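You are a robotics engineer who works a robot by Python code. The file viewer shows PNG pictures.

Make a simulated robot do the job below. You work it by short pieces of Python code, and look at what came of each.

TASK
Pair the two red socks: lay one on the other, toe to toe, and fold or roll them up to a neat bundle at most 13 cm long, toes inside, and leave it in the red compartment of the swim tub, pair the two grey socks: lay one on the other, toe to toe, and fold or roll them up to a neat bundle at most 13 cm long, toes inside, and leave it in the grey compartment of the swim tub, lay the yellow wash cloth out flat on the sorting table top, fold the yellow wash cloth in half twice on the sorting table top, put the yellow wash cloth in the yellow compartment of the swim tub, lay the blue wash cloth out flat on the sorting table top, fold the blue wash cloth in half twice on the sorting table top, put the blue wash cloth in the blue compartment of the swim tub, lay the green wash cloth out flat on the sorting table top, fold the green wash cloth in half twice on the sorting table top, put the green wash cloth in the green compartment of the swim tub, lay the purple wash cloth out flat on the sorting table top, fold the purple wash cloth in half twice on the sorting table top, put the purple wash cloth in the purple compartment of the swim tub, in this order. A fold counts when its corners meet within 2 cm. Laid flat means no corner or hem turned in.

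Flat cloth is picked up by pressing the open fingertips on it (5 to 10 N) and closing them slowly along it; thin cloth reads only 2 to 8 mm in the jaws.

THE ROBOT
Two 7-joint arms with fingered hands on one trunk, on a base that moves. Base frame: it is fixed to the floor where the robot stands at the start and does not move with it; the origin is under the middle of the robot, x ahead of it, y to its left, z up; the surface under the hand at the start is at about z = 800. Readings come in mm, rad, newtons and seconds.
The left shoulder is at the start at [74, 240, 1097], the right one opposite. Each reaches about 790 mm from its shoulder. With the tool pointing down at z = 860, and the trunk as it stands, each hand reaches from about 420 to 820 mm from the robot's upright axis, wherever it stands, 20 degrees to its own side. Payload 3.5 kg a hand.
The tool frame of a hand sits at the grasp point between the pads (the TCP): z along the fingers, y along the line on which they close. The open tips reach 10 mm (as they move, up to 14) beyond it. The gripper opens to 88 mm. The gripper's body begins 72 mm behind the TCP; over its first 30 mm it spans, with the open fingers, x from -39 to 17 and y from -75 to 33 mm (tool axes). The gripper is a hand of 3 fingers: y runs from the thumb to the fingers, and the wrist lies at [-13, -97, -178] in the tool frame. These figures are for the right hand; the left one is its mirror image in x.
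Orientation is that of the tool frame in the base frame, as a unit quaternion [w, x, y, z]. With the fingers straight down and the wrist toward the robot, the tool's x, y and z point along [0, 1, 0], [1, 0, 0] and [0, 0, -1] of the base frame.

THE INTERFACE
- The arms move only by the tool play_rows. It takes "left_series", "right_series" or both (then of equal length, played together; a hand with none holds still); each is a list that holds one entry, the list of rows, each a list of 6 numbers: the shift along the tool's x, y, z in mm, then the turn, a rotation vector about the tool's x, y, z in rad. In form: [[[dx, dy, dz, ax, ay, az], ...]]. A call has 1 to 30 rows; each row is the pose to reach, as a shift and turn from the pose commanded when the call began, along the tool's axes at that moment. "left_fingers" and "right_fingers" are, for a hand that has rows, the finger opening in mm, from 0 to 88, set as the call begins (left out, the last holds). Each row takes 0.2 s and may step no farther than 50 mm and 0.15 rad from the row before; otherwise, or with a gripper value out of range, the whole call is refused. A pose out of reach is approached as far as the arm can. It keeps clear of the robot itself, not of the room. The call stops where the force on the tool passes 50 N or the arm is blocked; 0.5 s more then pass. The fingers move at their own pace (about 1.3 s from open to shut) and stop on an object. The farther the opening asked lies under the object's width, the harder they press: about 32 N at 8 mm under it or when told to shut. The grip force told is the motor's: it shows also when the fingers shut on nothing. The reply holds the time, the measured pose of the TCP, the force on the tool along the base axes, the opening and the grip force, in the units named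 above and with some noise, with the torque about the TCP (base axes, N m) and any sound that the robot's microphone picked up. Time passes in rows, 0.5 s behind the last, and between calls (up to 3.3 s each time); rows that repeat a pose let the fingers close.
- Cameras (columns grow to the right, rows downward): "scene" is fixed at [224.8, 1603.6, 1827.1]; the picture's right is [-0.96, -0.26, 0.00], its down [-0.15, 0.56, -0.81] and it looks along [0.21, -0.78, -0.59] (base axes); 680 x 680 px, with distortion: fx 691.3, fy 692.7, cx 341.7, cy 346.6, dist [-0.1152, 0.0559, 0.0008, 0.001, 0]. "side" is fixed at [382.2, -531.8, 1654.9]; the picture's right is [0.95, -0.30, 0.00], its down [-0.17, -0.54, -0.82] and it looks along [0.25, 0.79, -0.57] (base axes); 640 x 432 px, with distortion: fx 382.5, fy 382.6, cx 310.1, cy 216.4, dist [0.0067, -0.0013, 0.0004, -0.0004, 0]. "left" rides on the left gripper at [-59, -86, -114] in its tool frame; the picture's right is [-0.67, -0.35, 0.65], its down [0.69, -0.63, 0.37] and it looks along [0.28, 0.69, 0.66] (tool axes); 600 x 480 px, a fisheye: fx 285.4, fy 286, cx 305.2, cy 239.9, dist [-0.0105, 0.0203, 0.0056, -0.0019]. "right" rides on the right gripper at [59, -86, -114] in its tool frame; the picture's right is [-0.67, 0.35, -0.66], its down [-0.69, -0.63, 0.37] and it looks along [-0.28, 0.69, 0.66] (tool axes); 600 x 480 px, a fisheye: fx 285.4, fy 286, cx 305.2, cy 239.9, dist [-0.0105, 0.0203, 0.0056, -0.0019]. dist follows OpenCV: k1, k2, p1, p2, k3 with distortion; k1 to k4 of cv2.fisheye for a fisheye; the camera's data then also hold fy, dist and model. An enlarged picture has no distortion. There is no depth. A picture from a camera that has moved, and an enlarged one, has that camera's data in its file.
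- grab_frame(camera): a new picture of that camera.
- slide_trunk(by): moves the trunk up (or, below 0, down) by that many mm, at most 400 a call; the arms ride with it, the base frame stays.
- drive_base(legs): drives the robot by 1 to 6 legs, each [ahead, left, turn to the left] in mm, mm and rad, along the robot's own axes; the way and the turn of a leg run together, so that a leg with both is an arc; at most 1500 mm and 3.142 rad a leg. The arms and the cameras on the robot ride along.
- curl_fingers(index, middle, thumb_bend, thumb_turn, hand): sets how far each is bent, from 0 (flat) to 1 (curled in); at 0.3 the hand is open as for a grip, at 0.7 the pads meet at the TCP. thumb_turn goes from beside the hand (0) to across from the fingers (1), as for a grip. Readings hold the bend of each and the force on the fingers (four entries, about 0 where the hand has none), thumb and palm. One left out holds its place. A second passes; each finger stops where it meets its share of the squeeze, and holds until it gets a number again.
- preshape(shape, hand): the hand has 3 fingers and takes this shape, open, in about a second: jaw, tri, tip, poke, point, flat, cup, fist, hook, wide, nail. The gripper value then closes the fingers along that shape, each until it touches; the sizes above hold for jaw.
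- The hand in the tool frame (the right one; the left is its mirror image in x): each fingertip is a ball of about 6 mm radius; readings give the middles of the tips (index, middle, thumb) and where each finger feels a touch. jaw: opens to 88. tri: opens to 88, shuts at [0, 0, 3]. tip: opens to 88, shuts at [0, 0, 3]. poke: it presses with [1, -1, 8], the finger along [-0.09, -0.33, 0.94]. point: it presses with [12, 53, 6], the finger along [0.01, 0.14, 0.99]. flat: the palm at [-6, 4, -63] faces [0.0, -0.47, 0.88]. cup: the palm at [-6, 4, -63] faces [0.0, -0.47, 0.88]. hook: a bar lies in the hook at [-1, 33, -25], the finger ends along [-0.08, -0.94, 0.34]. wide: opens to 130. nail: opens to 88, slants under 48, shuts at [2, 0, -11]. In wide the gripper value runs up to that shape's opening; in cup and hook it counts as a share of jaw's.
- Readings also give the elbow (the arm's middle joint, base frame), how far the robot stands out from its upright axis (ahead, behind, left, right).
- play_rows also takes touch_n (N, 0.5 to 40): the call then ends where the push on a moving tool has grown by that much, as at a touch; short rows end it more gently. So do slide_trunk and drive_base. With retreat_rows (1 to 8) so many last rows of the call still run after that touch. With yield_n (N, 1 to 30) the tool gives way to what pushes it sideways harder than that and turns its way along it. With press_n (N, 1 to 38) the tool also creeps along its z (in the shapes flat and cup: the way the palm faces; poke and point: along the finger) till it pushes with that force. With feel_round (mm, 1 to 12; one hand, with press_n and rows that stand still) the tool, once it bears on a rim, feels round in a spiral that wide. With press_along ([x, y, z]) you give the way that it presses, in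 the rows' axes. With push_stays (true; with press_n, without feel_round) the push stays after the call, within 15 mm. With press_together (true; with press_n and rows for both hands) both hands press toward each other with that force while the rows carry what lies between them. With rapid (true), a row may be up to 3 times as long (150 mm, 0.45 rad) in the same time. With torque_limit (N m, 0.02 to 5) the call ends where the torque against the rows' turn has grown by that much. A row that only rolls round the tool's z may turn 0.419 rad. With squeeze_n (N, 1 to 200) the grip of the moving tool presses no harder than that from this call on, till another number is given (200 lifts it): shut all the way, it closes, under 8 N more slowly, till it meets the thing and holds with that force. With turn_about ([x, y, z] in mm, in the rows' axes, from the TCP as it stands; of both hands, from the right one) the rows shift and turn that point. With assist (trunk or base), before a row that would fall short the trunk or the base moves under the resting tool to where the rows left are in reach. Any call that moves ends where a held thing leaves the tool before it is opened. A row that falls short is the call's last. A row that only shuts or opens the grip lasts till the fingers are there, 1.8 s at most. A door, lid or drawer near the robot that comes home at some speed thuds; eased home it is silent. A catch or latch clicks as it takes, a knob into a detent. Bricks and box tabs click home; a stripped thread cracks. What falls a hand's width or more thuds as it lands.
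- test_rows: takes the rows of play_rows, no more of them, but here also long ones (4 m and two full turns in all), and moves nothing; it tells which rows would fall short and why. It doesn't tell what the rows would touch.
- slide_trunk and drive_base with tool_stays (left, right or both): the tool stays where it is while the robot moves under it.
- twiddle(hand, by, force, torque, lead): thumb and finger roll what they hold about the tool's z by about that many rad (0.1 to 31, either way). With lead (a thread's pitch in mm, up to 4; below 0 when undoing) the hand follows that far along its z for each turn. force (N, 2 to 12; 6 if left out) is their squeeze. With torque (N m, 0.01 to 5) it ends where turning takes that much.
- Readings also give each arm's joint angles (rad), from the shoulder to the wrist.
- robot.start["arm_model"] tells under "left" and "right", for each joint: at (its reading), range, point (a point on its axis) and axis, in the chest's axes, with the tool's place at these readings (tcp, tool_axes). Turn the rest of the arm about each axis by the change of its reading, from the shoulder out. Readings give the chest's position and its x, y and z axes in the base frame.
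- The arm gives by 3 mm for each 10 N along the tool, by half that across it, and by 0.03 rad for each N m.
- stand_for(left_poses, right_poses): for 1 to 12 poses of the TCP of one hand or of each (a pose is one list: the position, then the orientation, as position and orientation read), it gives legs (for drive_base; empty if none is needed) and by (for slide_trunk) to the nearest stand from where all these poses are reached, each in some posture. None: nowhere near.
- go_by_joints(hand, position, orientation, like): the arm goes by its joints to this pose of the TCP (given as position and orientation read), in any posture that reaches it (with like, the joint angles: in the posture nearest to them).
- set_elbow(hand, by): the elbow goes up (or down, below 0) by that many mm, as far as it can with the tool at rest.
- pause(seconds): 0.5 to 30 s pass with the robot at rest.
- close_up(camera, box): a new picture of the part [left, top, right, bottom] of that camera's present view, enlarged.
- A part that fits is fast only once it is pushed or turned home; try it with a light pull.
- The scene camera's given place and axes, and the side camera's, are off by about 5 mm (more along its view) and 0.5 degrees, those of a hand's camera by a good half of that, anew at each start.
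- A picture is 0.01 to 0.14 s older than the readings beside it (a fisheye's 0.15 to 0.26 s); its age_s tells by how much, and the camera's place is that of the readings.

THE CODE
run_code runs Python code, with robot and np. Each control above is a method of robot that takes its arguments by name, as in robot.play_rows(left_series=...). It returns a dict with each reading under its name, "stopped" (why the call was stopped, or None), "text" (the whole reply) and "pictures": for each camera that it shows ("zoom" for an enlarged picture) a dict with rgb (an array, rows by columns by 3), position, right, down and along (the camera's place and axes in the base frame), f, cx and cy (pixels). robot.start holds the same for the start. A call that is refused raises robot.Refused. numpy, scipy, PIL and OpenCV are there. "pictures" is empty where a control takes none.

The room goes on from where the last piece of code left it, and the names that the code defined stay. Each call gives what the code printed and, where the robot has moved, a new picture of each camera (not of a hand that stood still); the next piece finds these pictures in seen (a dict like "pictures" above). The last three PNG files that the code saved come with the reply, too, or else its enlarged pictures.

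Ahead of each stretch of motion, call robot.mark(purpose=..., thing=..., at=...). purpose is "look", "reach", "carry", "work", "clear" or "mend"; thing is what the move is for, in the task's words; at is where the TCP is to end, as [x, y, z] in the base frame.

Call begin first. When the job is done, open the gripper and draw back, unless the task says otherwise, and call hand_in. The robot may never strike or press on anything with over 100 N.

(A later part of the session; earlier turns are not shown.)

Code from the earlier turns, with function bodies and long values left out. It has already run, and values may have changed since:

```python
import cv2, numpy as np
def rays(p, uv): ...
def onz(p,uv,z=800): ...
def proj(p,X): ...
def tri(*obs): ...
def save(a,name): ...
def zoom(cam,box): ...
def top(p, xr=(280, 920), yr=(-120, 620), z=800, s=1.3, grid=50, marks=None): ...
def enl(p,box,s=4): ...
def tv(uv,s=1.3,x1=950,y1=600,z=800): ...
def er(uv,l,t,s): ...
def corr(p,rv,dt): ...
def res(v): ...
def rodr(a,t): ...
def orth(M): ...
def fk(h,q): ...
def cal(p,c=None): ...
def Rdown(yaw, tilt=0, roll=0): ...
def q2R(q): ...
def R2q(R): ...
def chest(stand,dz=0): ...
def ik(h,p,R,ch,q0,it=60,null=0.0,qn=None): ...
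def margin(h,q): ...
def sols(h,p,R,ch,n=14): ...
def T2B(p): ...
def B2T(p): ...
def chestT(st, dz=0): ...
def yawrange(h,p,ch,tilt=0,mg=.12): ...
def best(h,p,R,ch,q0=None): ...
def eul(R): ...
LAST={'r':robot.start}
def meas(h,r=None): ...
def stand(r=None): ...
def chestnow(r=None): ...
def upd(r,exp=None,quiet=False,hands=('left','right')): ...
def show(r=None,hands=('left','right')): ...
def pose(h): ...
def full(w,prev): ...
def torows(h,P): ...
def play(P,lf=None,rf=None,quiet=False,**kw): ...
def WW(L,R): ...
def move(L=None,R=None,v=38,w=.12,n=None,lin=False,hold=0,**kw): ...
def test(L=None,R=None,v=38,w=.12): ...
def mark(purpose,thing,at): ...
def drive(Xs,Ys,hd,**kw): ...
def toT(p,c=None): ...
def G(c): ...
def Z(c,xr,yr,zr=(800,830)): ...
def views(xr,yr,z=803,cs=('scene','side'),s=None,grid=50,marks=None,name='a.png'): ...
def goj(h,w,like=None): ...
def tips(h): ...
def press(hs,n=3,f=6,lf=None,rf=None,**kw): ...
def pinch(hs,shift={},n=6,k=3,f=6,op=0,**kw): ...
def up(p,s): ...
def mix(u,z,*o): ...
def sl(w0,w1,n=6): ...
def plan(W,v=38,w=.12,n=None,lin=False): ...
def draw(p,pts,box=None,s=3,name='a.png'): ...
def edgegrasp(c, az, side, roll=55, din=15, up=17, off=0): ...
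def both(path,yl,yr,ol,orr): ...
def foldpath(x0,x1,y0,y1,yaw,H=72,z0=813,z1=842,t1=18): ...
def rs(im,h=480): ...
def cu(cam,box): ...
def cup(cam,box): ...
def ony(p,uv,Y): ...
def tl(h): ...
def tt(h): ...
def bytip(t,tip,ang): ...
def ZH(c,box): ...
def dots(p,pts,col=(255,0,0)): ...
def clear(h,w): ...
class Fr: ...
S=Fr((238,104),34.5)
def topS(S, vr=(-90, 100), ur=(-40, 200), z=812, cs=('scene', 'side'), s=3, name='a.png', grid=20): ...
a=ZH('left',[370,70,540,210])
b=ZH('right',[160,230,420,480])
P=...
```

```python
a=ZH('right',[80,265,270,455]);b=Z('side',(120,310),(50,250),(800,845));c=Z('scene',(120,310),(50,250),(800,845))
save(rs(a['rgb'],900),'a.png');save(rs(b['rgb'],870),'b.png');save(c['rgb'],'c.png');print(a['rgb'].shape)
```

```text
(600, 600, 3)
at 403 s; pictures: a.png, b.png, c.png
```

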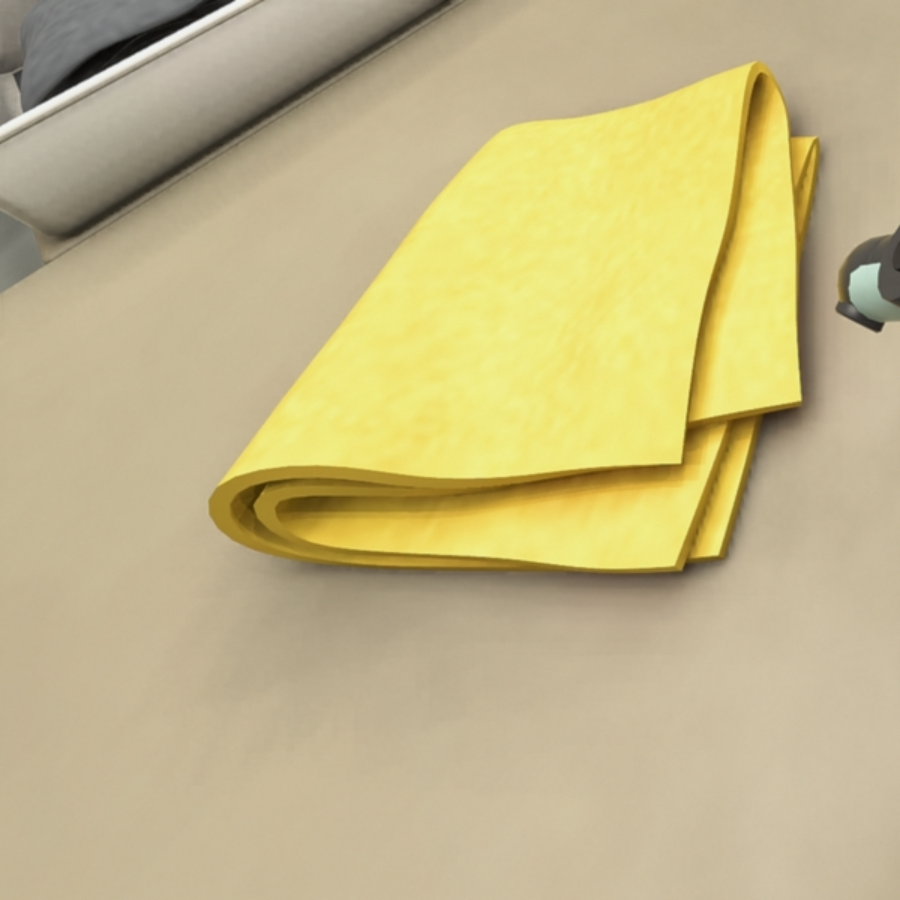

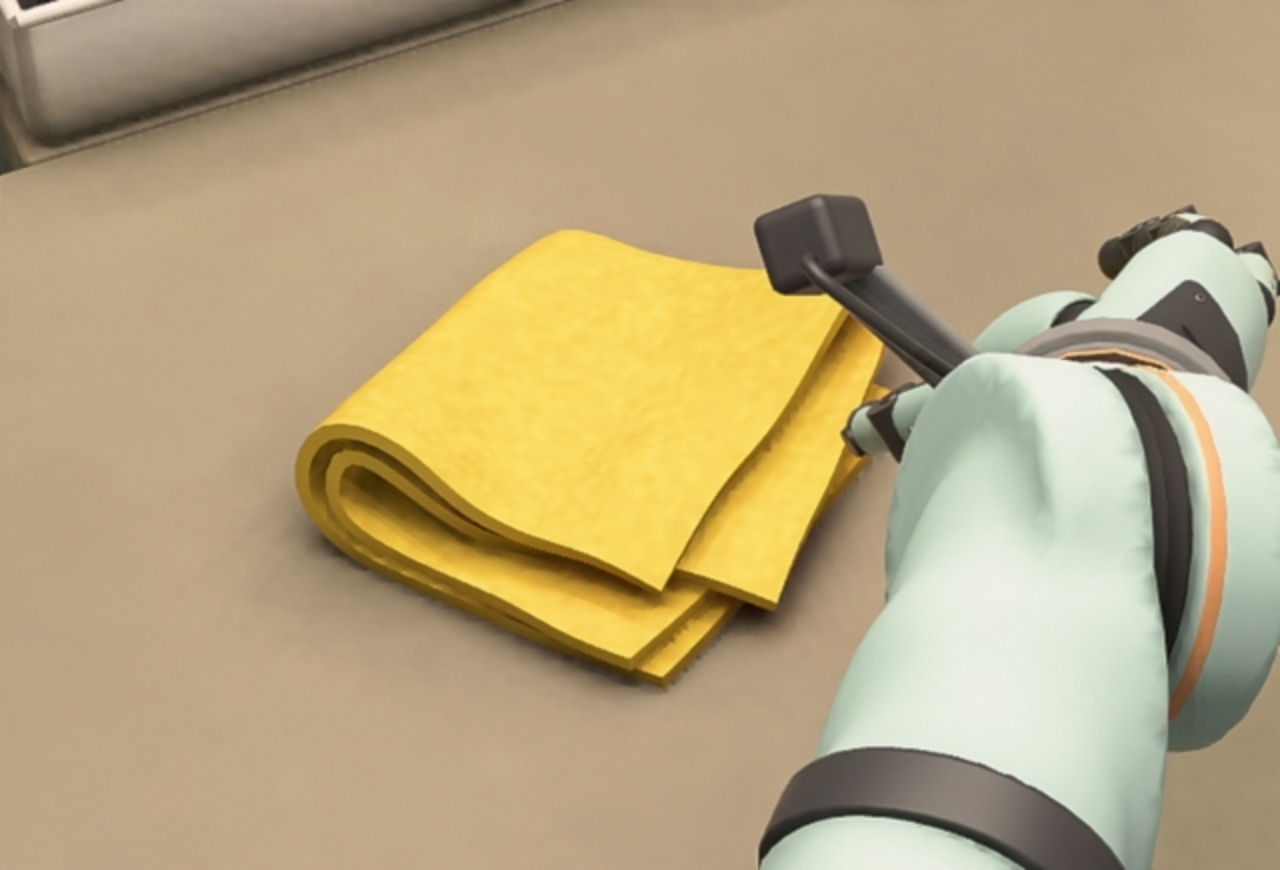

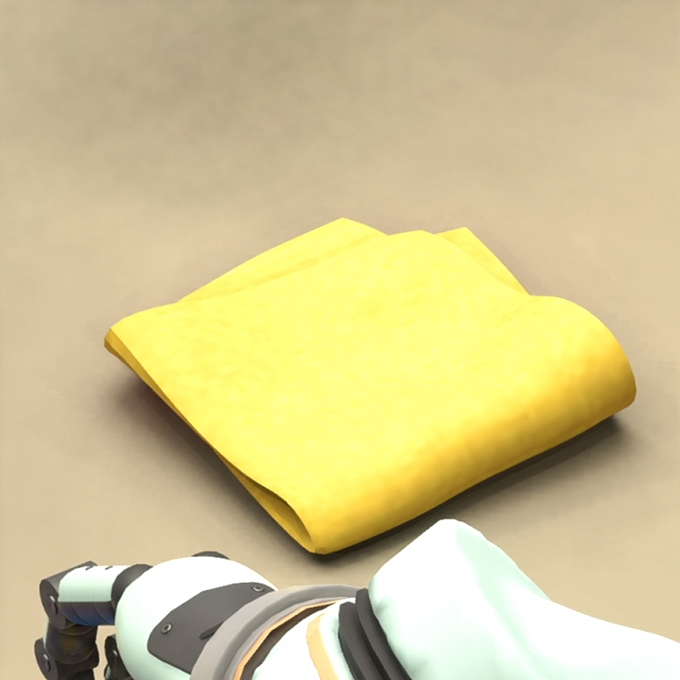

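```python
def ts(n,*o):
    X,e=tri(*o);print(n,S.inv(X),round(X[2],1),e);return X
A=lambda x,y:(a,(x/1.5,y/1.5));B=lambda x,y:(b,(x/2,y/2));C=lambda x,y:(c,(x,y))
ts('c1',A(719,555),B(663,678));ts('c2',A(679,568),B(630,658),C(466,227));ts('c3',A(800,401),B(775,602),C(343,218));ts('c4',A(681,463),B(660,588),C(425,231))
ts('loop top',A(752,63),C(118,322));ts('loop far',A(778,80),C(104,343));ts('lower far',A(816,137),B(878,384))
ts('spine near',A(210,503),B(297,470),C(635,385));ts('spine near top',A(250,468),B(335,425))
```

```text
c1 [-60.7  -3.7] 806.3 [0.9, 0.9]
c2 [-62.6   5.3] 809.0 [2.0, 1.9, 0.7]
c3 [-28.4 -17.5] 810.1 [1.5, 1.4, 0.4]
c4 [-43.8   8.3] 816.3 [1.8, 1.7, 1.2]
loop top [75.8 16. ] 828.5 [0.4, 0.4]
loop far [77.7 10.3] 816.4 [0.1, 0.1]
lower far [ 21.5 -23.3] 852.5 [2.8, 2.8]
spine near [-54.3 118.9] 823.9 [2.5, 2.4, 1.2]
spine near top [-46.8 108.7] 833.5 [1.6, 1.6]
at 403 s; pictures: none, as the robot has not moved
```

```python
def pair(S,th,fi,roll=0):
    # pose from thumb tip (v,u,z) and finger tips' middle (v,u,z); returns pose and opening
    th=np.array(th,float);fi=np.array(fi,float);d=fi-th;m=(th+fi)/2
    yaw=np.degrees(np.arctan2(d[1],d[0]));tilt=np.degrees(np.arctan2(d[2],np.hypot(*d[:2])))
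    w=np.array(S.w(m[0],m[1],m[2],yaw,tilt,roll));w[:3]-=2.5*Rdown(*w[3:])[:,2]
    return tuple(w),np.linalg.norm(d)-12
wL,oL=pair(S,(-35,130,808.5),(-78,55,808.5));wR,oR=pair(S,(1,-25,814),(91,19,820))
print(np.array(wL),oL,np.array(wR),oR)
up=lambda w,dz,dx=0,dy=0:(w[0]+dx,w[1]+dy,w[2]+dz)+tuple(w[3:])
L=[(190,320,930,-68,8,0),up(wL,60,2,8),up(wL,22)]
R=[(280,70,900,35,2,30),up(wR,50,2,-6),up(wR,22)]
test(L=L,R=R)
```

```text
[139.  148.2 811.  -85.3   0.    0. ] 74.45229898620394 [277.5 127.5 819.5  60.6   3.4   0. ] 88.35935432235502
15 rows: every row is in reach
left fingertips at the last pose, as now bent (base frame): [[432.0, 318.0, 830.0], [446.0, 322.0, 830.0], [415.0, 406.0, 832.0]]
right fingertips at the last pose, as now bent (base frame): [[575.0, 405.0, 840.0], [588.0, 401.0, 840.0], [551.0, 326.0, 835.0]]
at 403 s; pictures: scene, side
```

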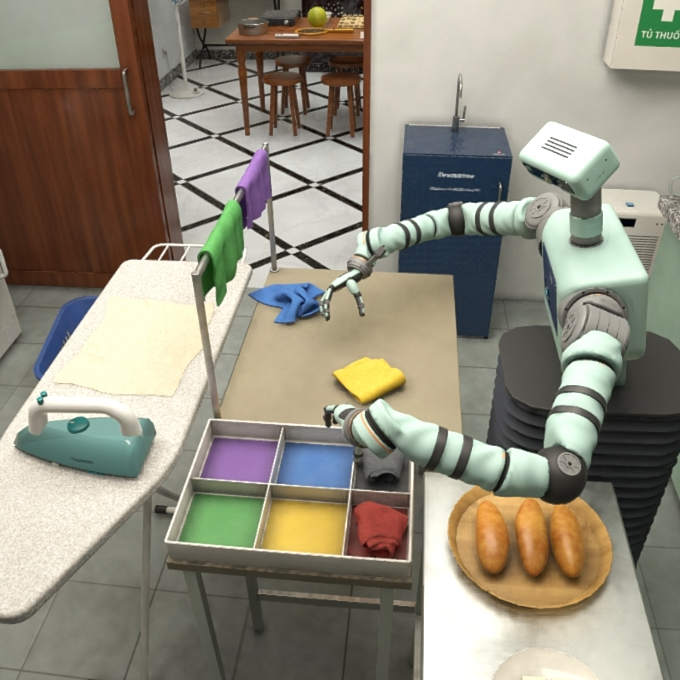

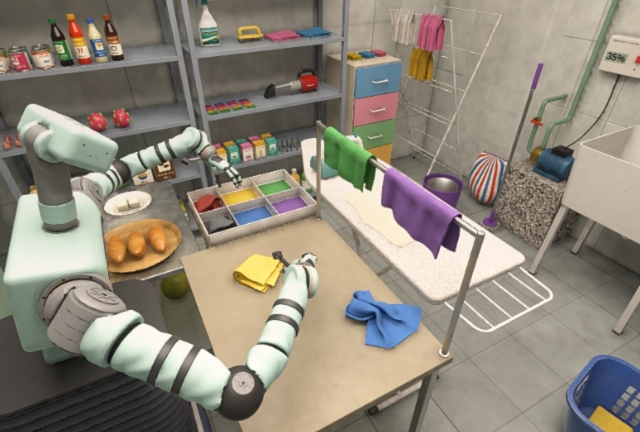

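```python
wR,oR=pair(S,(1,-25,814),(91,19,820),roll=14)
mark('mend','yellow wash cloth',wR[:3])
L=[(190,320,930,-68,8,0),up(wL,62,2,8),up(wL,28)]
R=[(282,70,900,35,2,34),up(wR,52,3,-6),up(wR,24)]
move(L=L,R=R,lf=75,rf=88)
for h in('left','right'):print([np.r_[S.inv(t),t[2]] for t in tips(h)])
```

```text
t 406.3 stopped: None
  L [139.8 148.1 841. ] [-85.4  -0.1  -0.2] F [0.2 0.9 0.1] open 72.9 grip 0.0 q [ 1.   0.7 -0.8  2.   1.7 -1.5  0.1]
  R [278.2 128.1 843.1] [60.6  3.5 13.9] F [ 0.3 -0.9  0.8] open 82.9 grip 0.0 q [ 1.3  0.6 -0.9  1.3  1.8 -1.2  0.1]
  > left joints allow a turn about the tool's z of: [2.094, -1.571] | right joints allow a turn about the tool's z of: [2.618, -0.873]
[array([-81.8,  57.5, 837.6]), array([-68.4,  50.2, 837.8]), array([-33.5, 131.6, 839.5])]
[array([ 88. ,  23.6, 845.3]), array([ 95.3,  12.5, 841.2]), array([  1.9, -24.7, 839.3])]
at 406 s; pictures: scene, right, left, side
```

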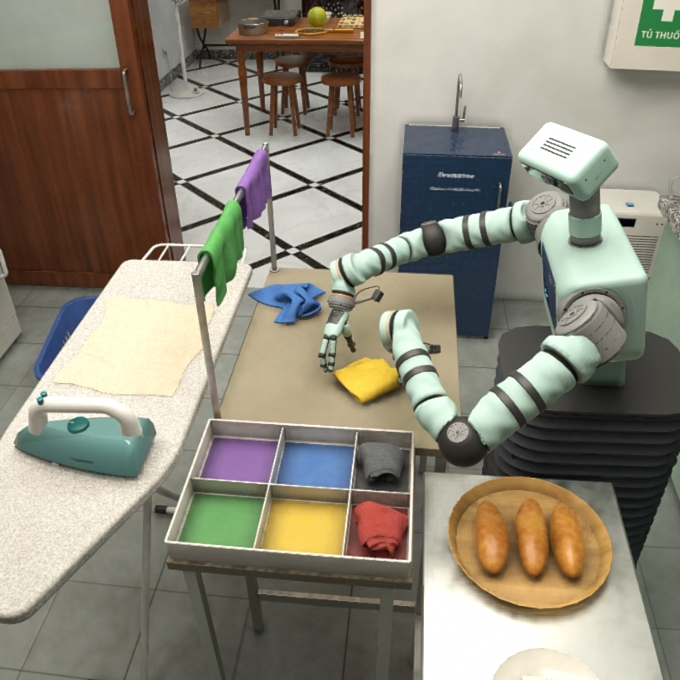

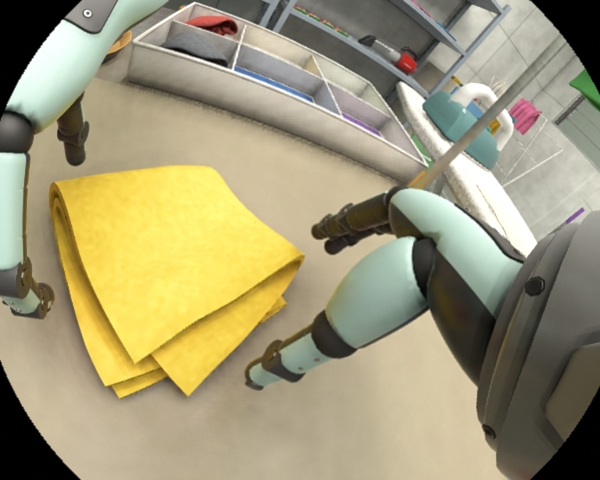

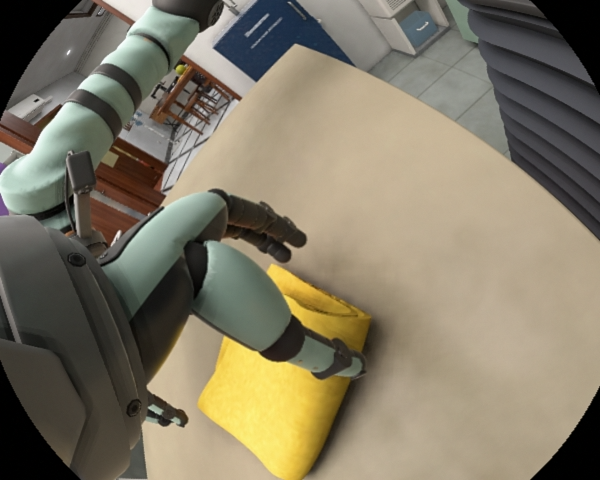

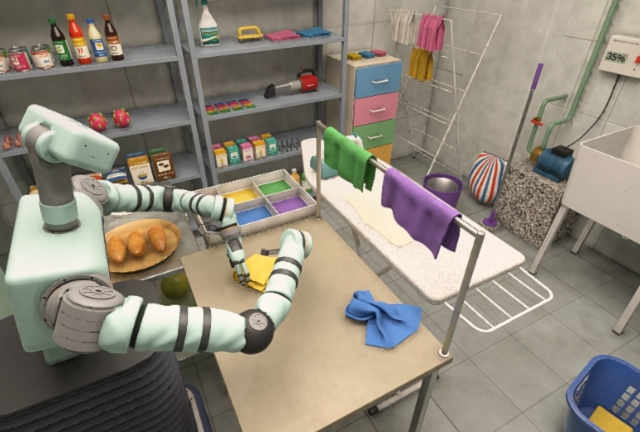

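```python
def sh(S,w,dv=0,du=0,dz=0,dy=0,dt=0,dr=0):
    w=np.array(w,float);w[:2]+=dv*S.v+du*S.u;w[2]+=dz;w[3:]+=[dy,dt,dr];return tuple(w)
wL2=sh(S,wL,-2.5,-2,-0.5)
move(L=[wL2,wL2,wL2],R=[sh(S,wR,0,1,2),sh(S,wR,-10,1,0),sh(S,wR,-24,1,0)],v=8,quiet=True)
for h in('left','right'):print([np.r_[S.inv(t),t[2]] for t in tips(h)])
ps=topS(S,cs=('scene','side','left','right'))
```

```text
[array([-84.9,  56. , 806.3]), array([-71.9,  48.3, 805.7]), array([-36.5, 130. , 807.8])]
[array([ 64.6,  24.1, 821.8]), array([ 70.9,  13.2, 817.4]), array([-22.6, -23.9, 815.3])]
at 408 s; pictures: scene, right, left, side, a.png
```

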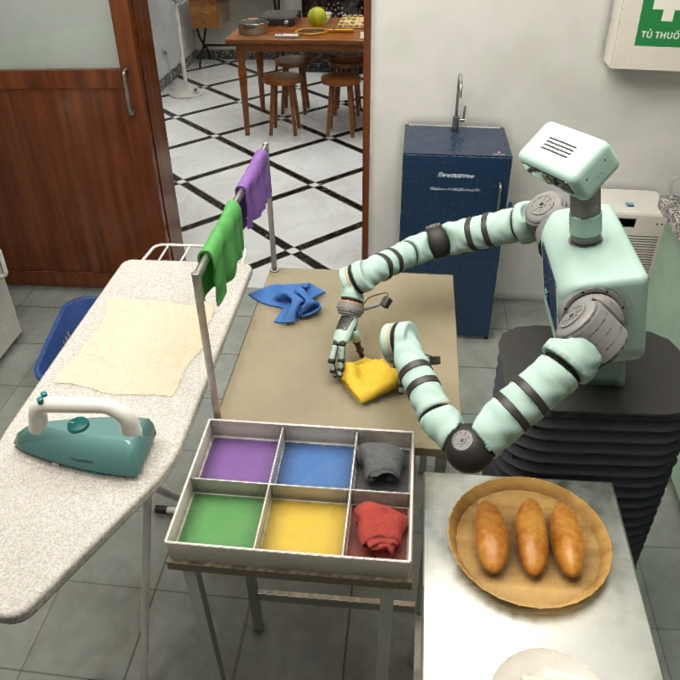

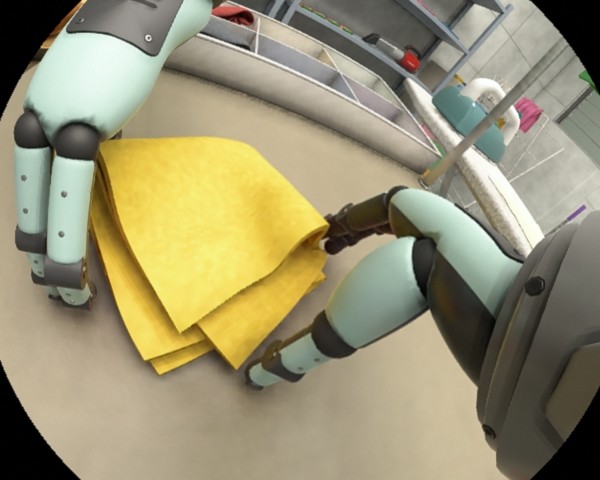

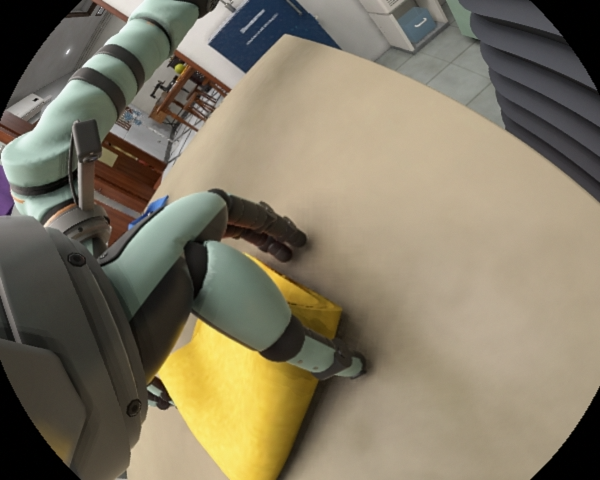

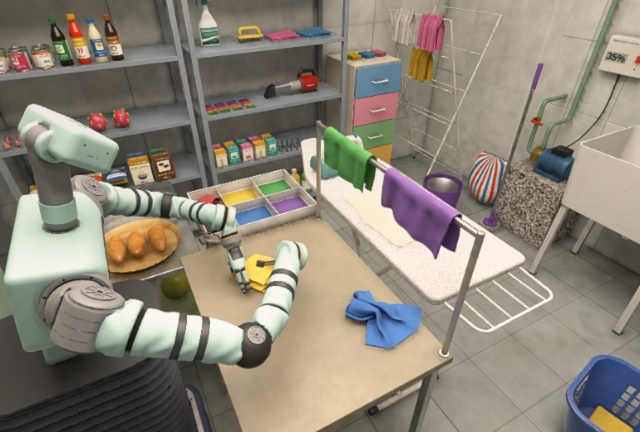

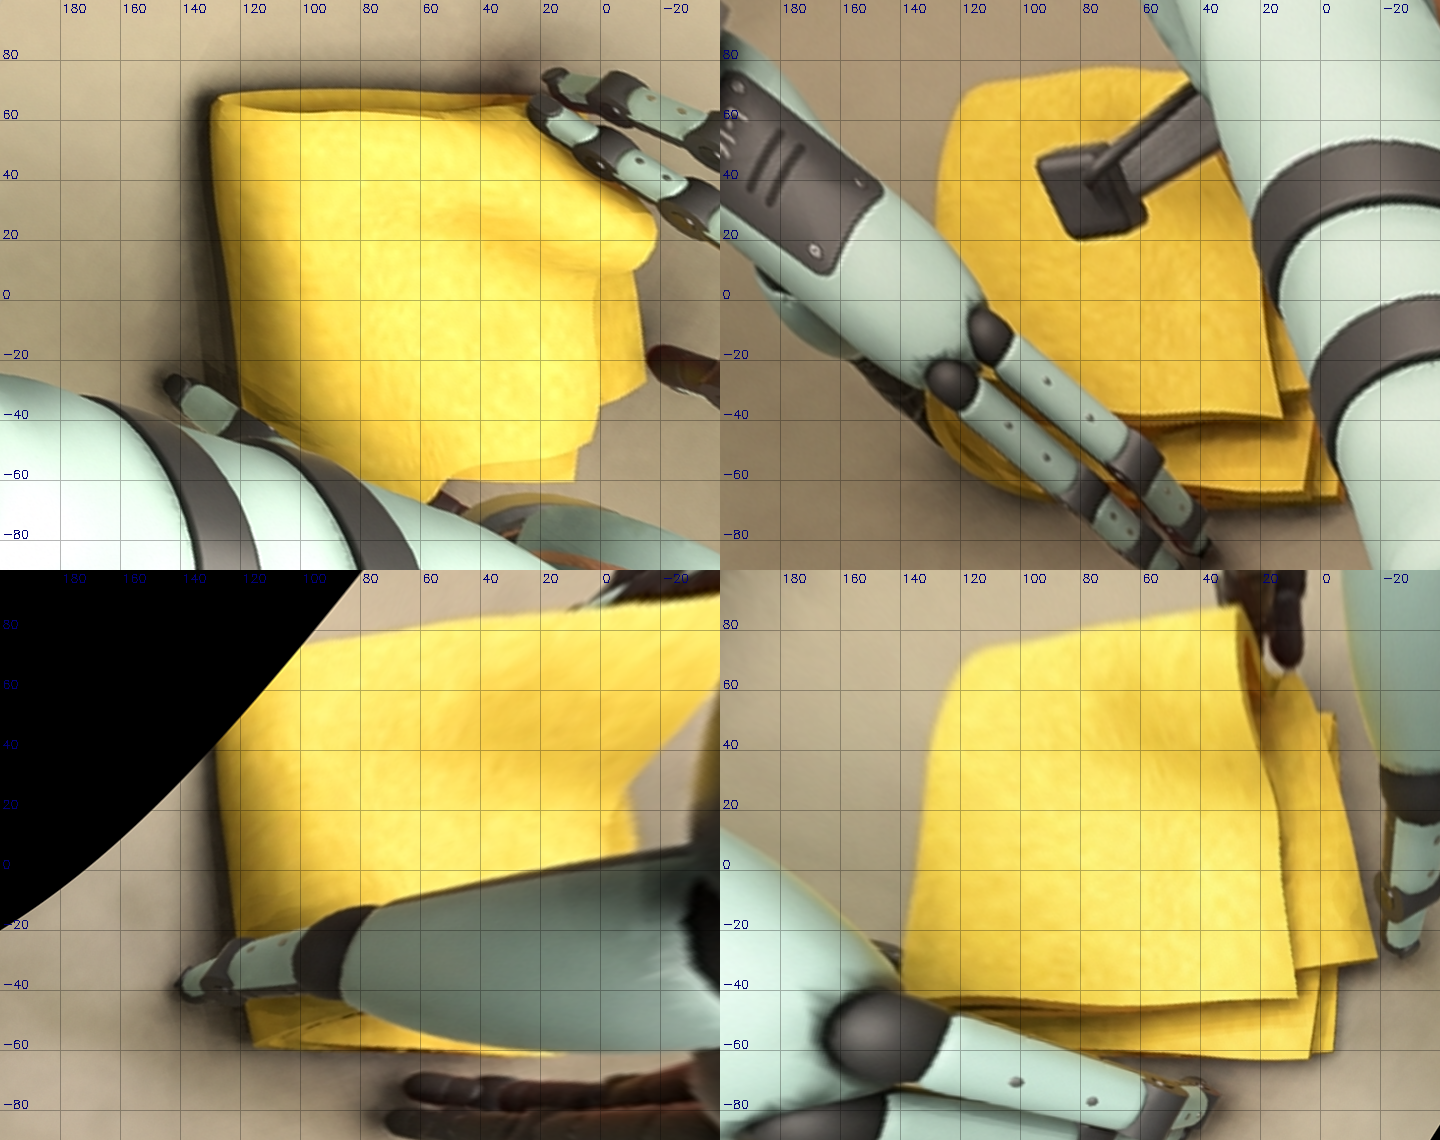

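```python
wC,oC=pair(S,(77,139,807.5),(41,103,824))
print(np.array(wC),oC,clear('left',wC))
mark('mend','yellow wash cloth',wC[:3])
L=[up(wL2,30),(175,205,872,-92,8,0),up(wC,26)]
R=[sh(S,wR,-10,-8,16),(280,30,890,35,5,20),(250,-80,905,10,8,22)]
test(L=L,R=R)
move(L=L,R=R,lf=42,rf=52,v=30)
print([np.r_[S.inv(t),t[2]] for t in tips('left')])
a=ZH('left',[250,200,480,430]);b=ZH('right',[20,100,220,300]);save(np.concatenate([a['rgb'],b['rgb']],1),'b.png')
ps=topS(S,cs=('side','left'))
```

```text
[ 218.2  237.9  818.1 -100.5   18.     0. ] 41.518688324733816 ('body low', array([273.6, 322.8, 863.5]), 'wrist', array([257.8, 380.2, 957.6]), 'cam', array([181.5, 363.6, 900.1]))
11 rows: every row is in reach
left fingertips at the last pose, as now bent (base frame): [[482.0, 422.0, 853.0], [496.0, 422.0, 852.0], [489.0, 506.0, 827.0]]
right fingertips at the last pose, as now bent (base frame): [[617.0, 178.0, 911.0], [622.0, 166.0, 905.0], [526.0, 140.0, 896.0]]
t 411.1 stopped: None
  L [218.9 237.5 842.2] [-100.3   18.1   -0.1] F [ 0.5  1.  -0.1] open 42.3 grip 0.1 q [ 0.9  0.8 -0.5  1.5  2.4 -1.6 -0.7]
  R [250.4 -77.9 906.6] [10.   8.2 22.1] F [-0.1  0.5  0.3] open 51.4 grip 0.1 q [ 0.9  1.3 -0.7  2.   1.3 -0.9  1.2]
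  > left joints allow a turn about the tool's z of: [1.047, -2.618] | right joints allow a turn about the tool's z of: [1.396, -2.094]
[array([ 37.3, 105.4, 848.1]), array([ 46.9,  95.8, 848. ]), array([ 77.6, 139.3, 831.5])]
at 411 s; pictures: scene, right, left, side, b.png, a.png
```

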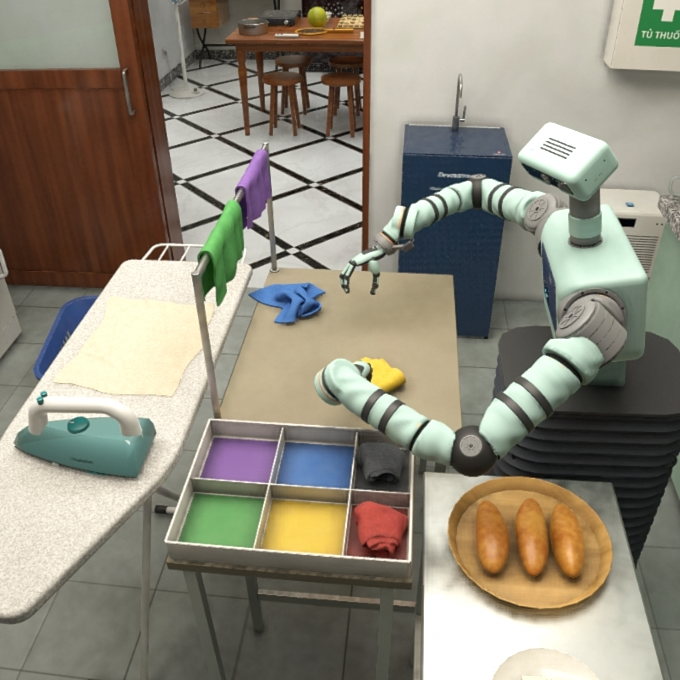

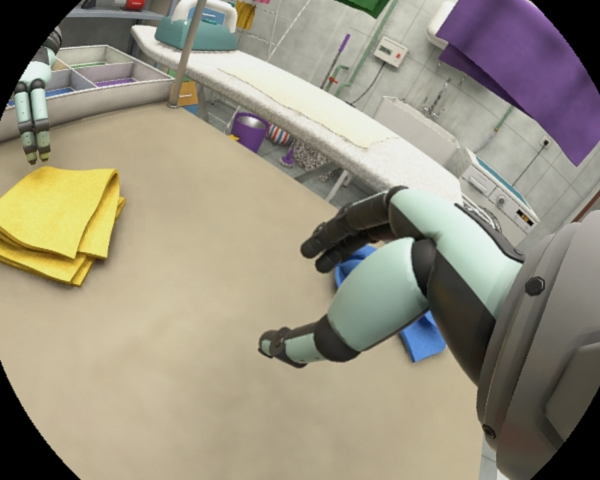

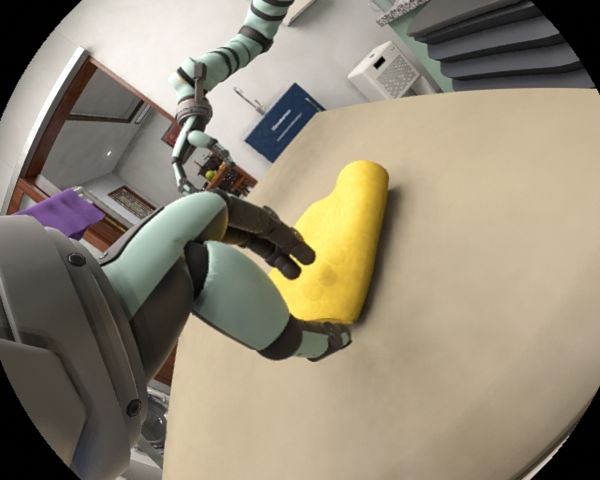

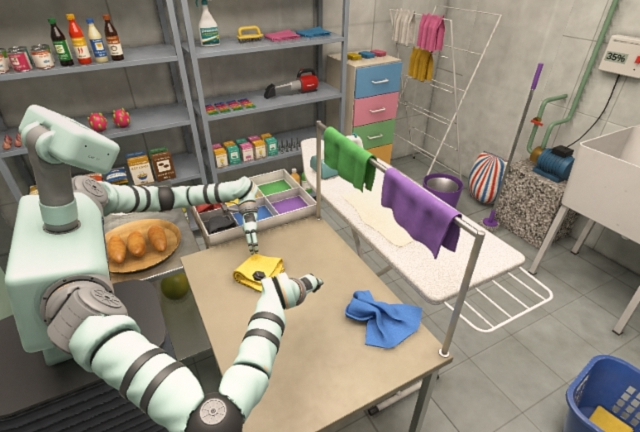

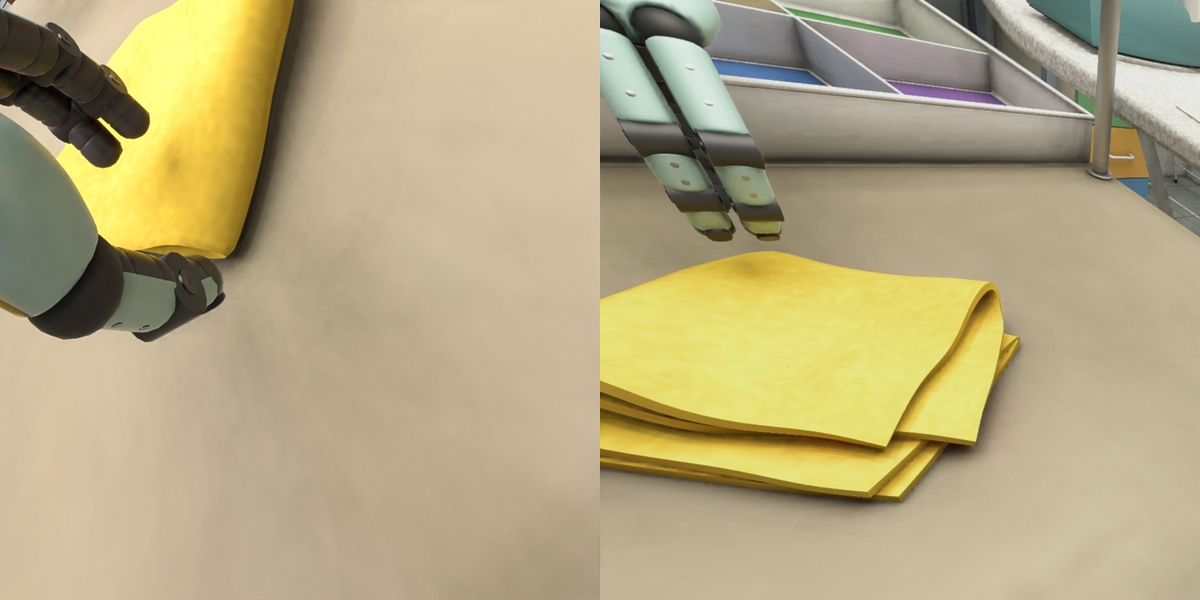

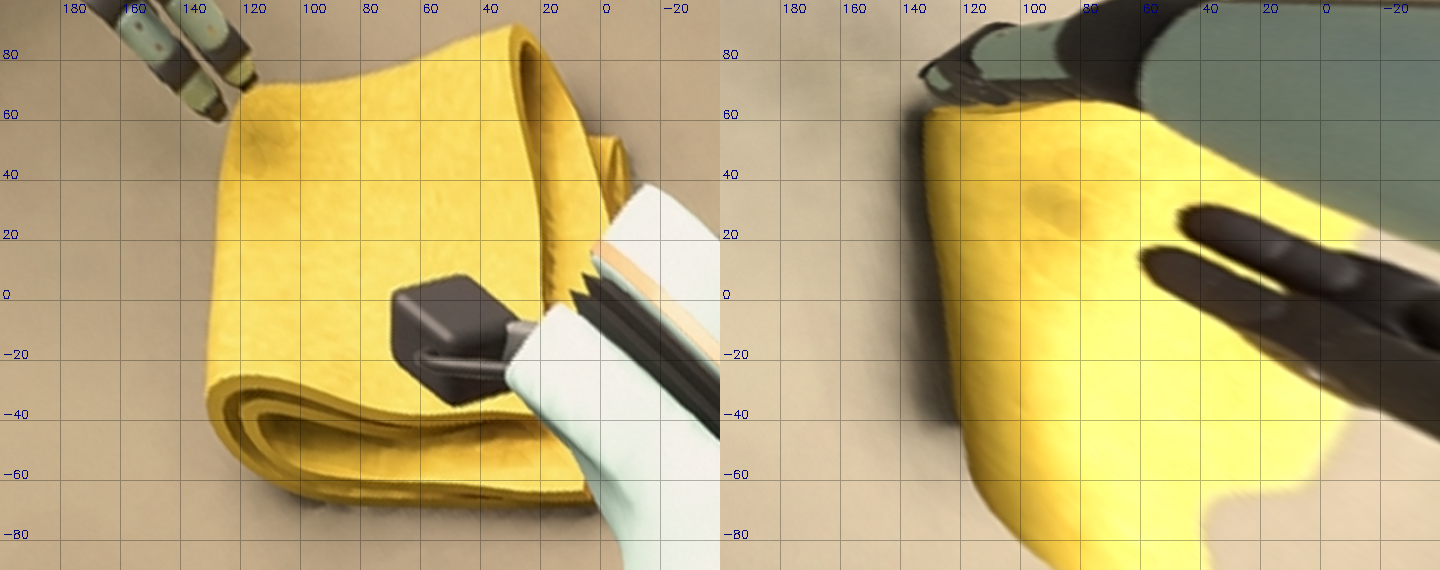

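```python
w=sh(S,wC,-2,0,0)
move(L=[w],v=9,quiet=True);print(tips('left')[:,2])
P=np.array([sh(S,w,0,0,-dz) for dz in(0.5,1.5,3,4.5,5.5,6,6)])
play({'left':P},lf=0)
print(tt('left'),tips('left')[:,2])
a=ZH('left',[250,170,480,400]);b=ZH('right',[0,100,160,300]);save(np.concatenate([a['rgb'],b['rgb']],1),'b.png')
```

```text
[824.  823.9 807.6]
t 415.4 stopped: None
  L [214.2 236.  815.4] [-100.2   18.1   -0. ] F [-1.6  0.9  7.9] open 0.0 grip 31.5 q [ 0.9  0.7 -0.5  1.4  2.3 -1.6 -0.8]
  > left joints allow a turn about the tool's z of: [3.316, -2.618]
[[-4.8 -1.5  0.7]
 [ 8.6 -0.1  0.9]
 [ 1.1  3.  -0.8]] [814.3 814.5 817.1]
at 415 s; pictures: scene, left, side, b.png
```

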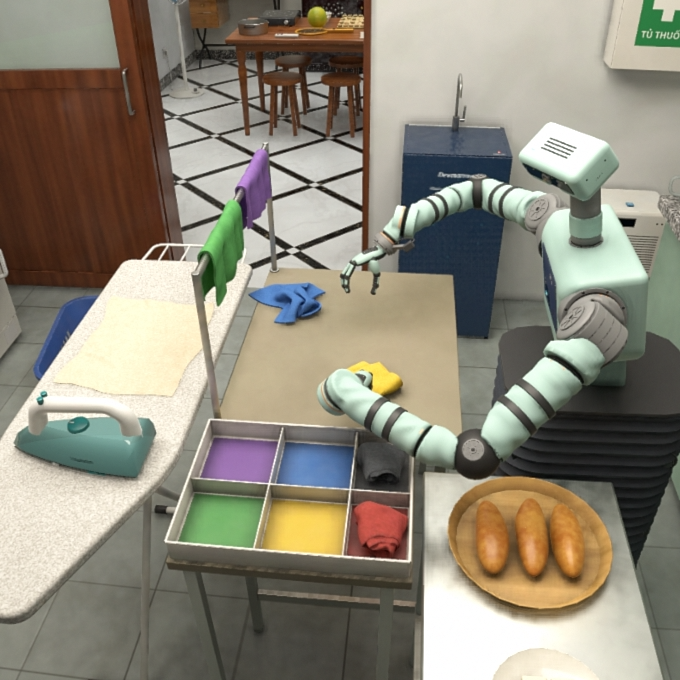

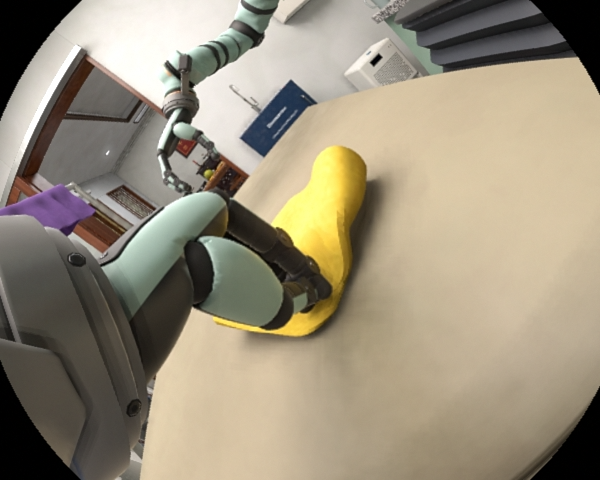

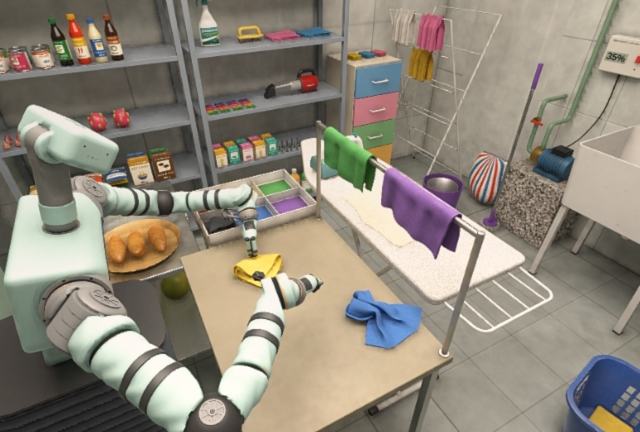

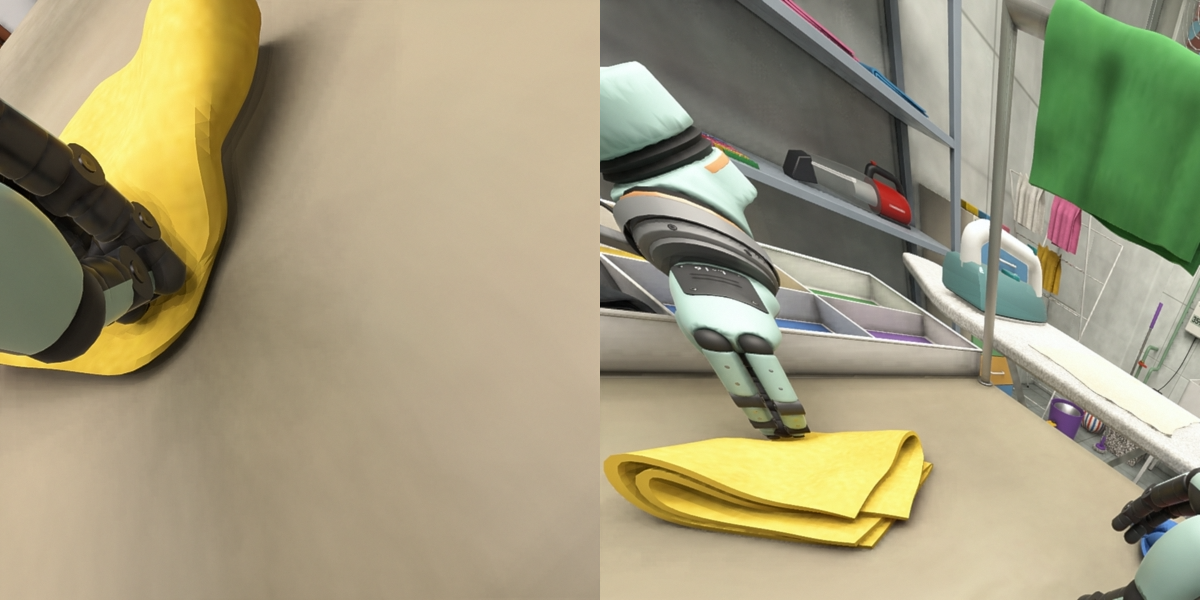

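```python
ps=topS(S,vr=(-80,110),ur=(-30,210),cs=('scene','side','left','right'))
```

```text
at 415 s; pictures: a.png
```

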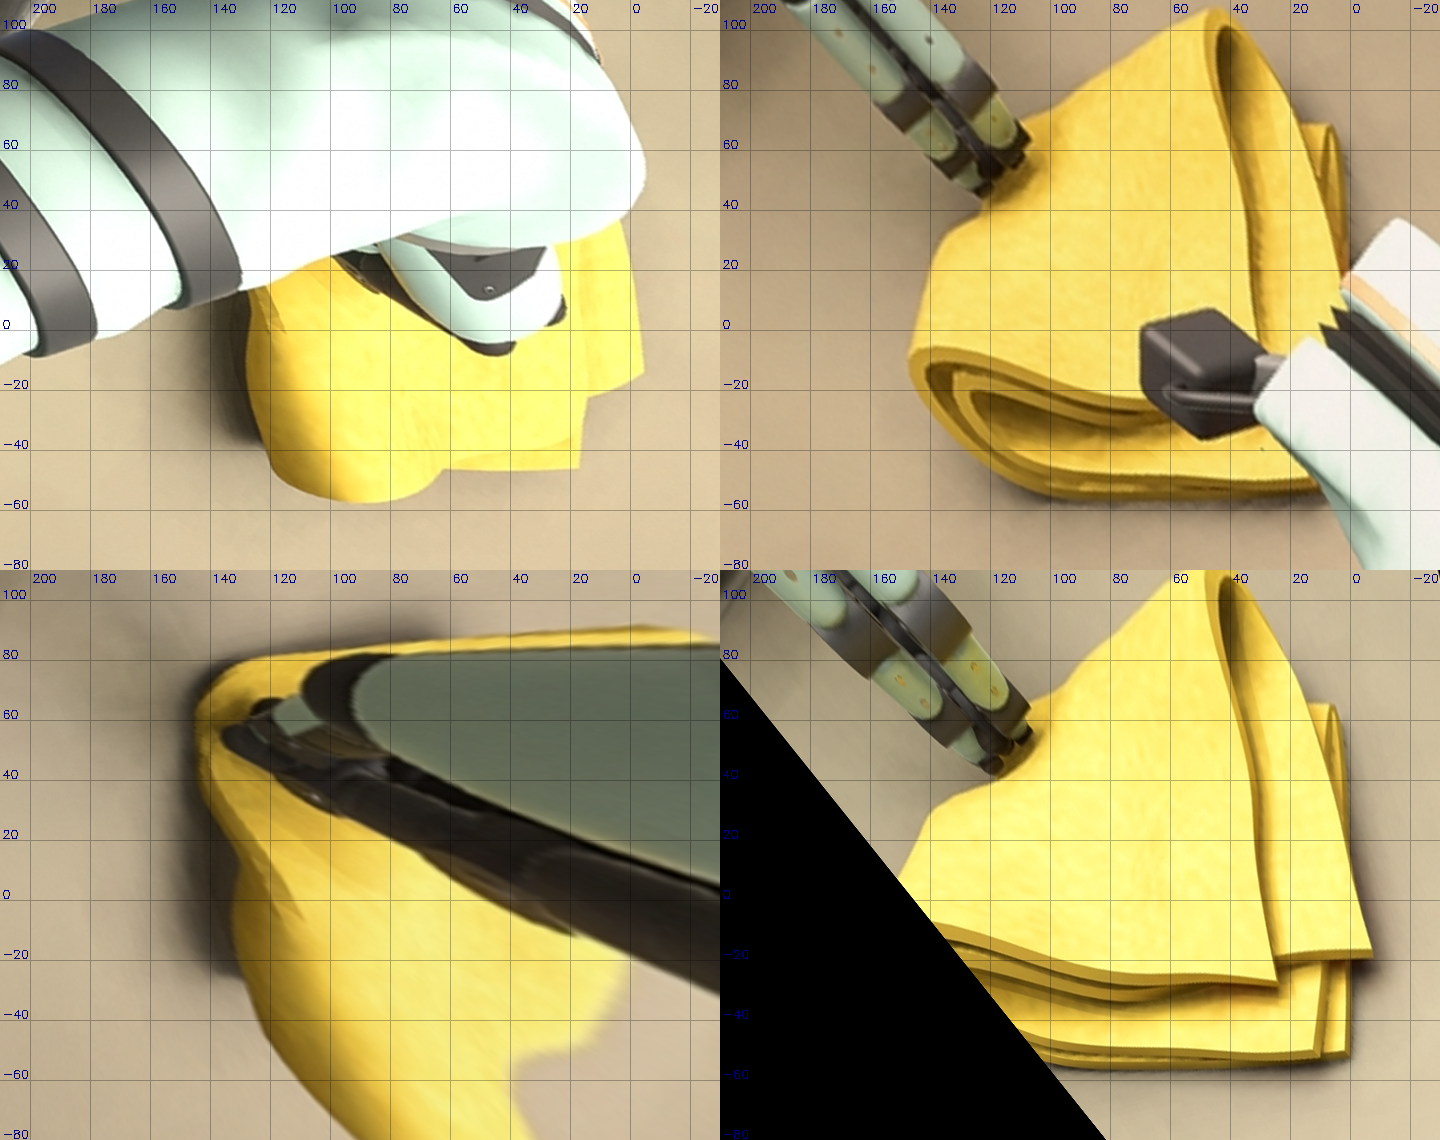

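```python
a=ZH('right',[0,150,140,300]);b=Z('side',(120,310),(60,250),(800,845));c=Z('scene',(120,310),(50,250),(800,845))
save(rs(a['rgb'],900),'a.png');save(rs(b['rgb'],870),'b.png');save(c['rgb'],'c.png');print(a['rgb'].shape)
```

```text
(600, 600, 3)
at 415 s; pictures: a.png, b.png, c.png
```

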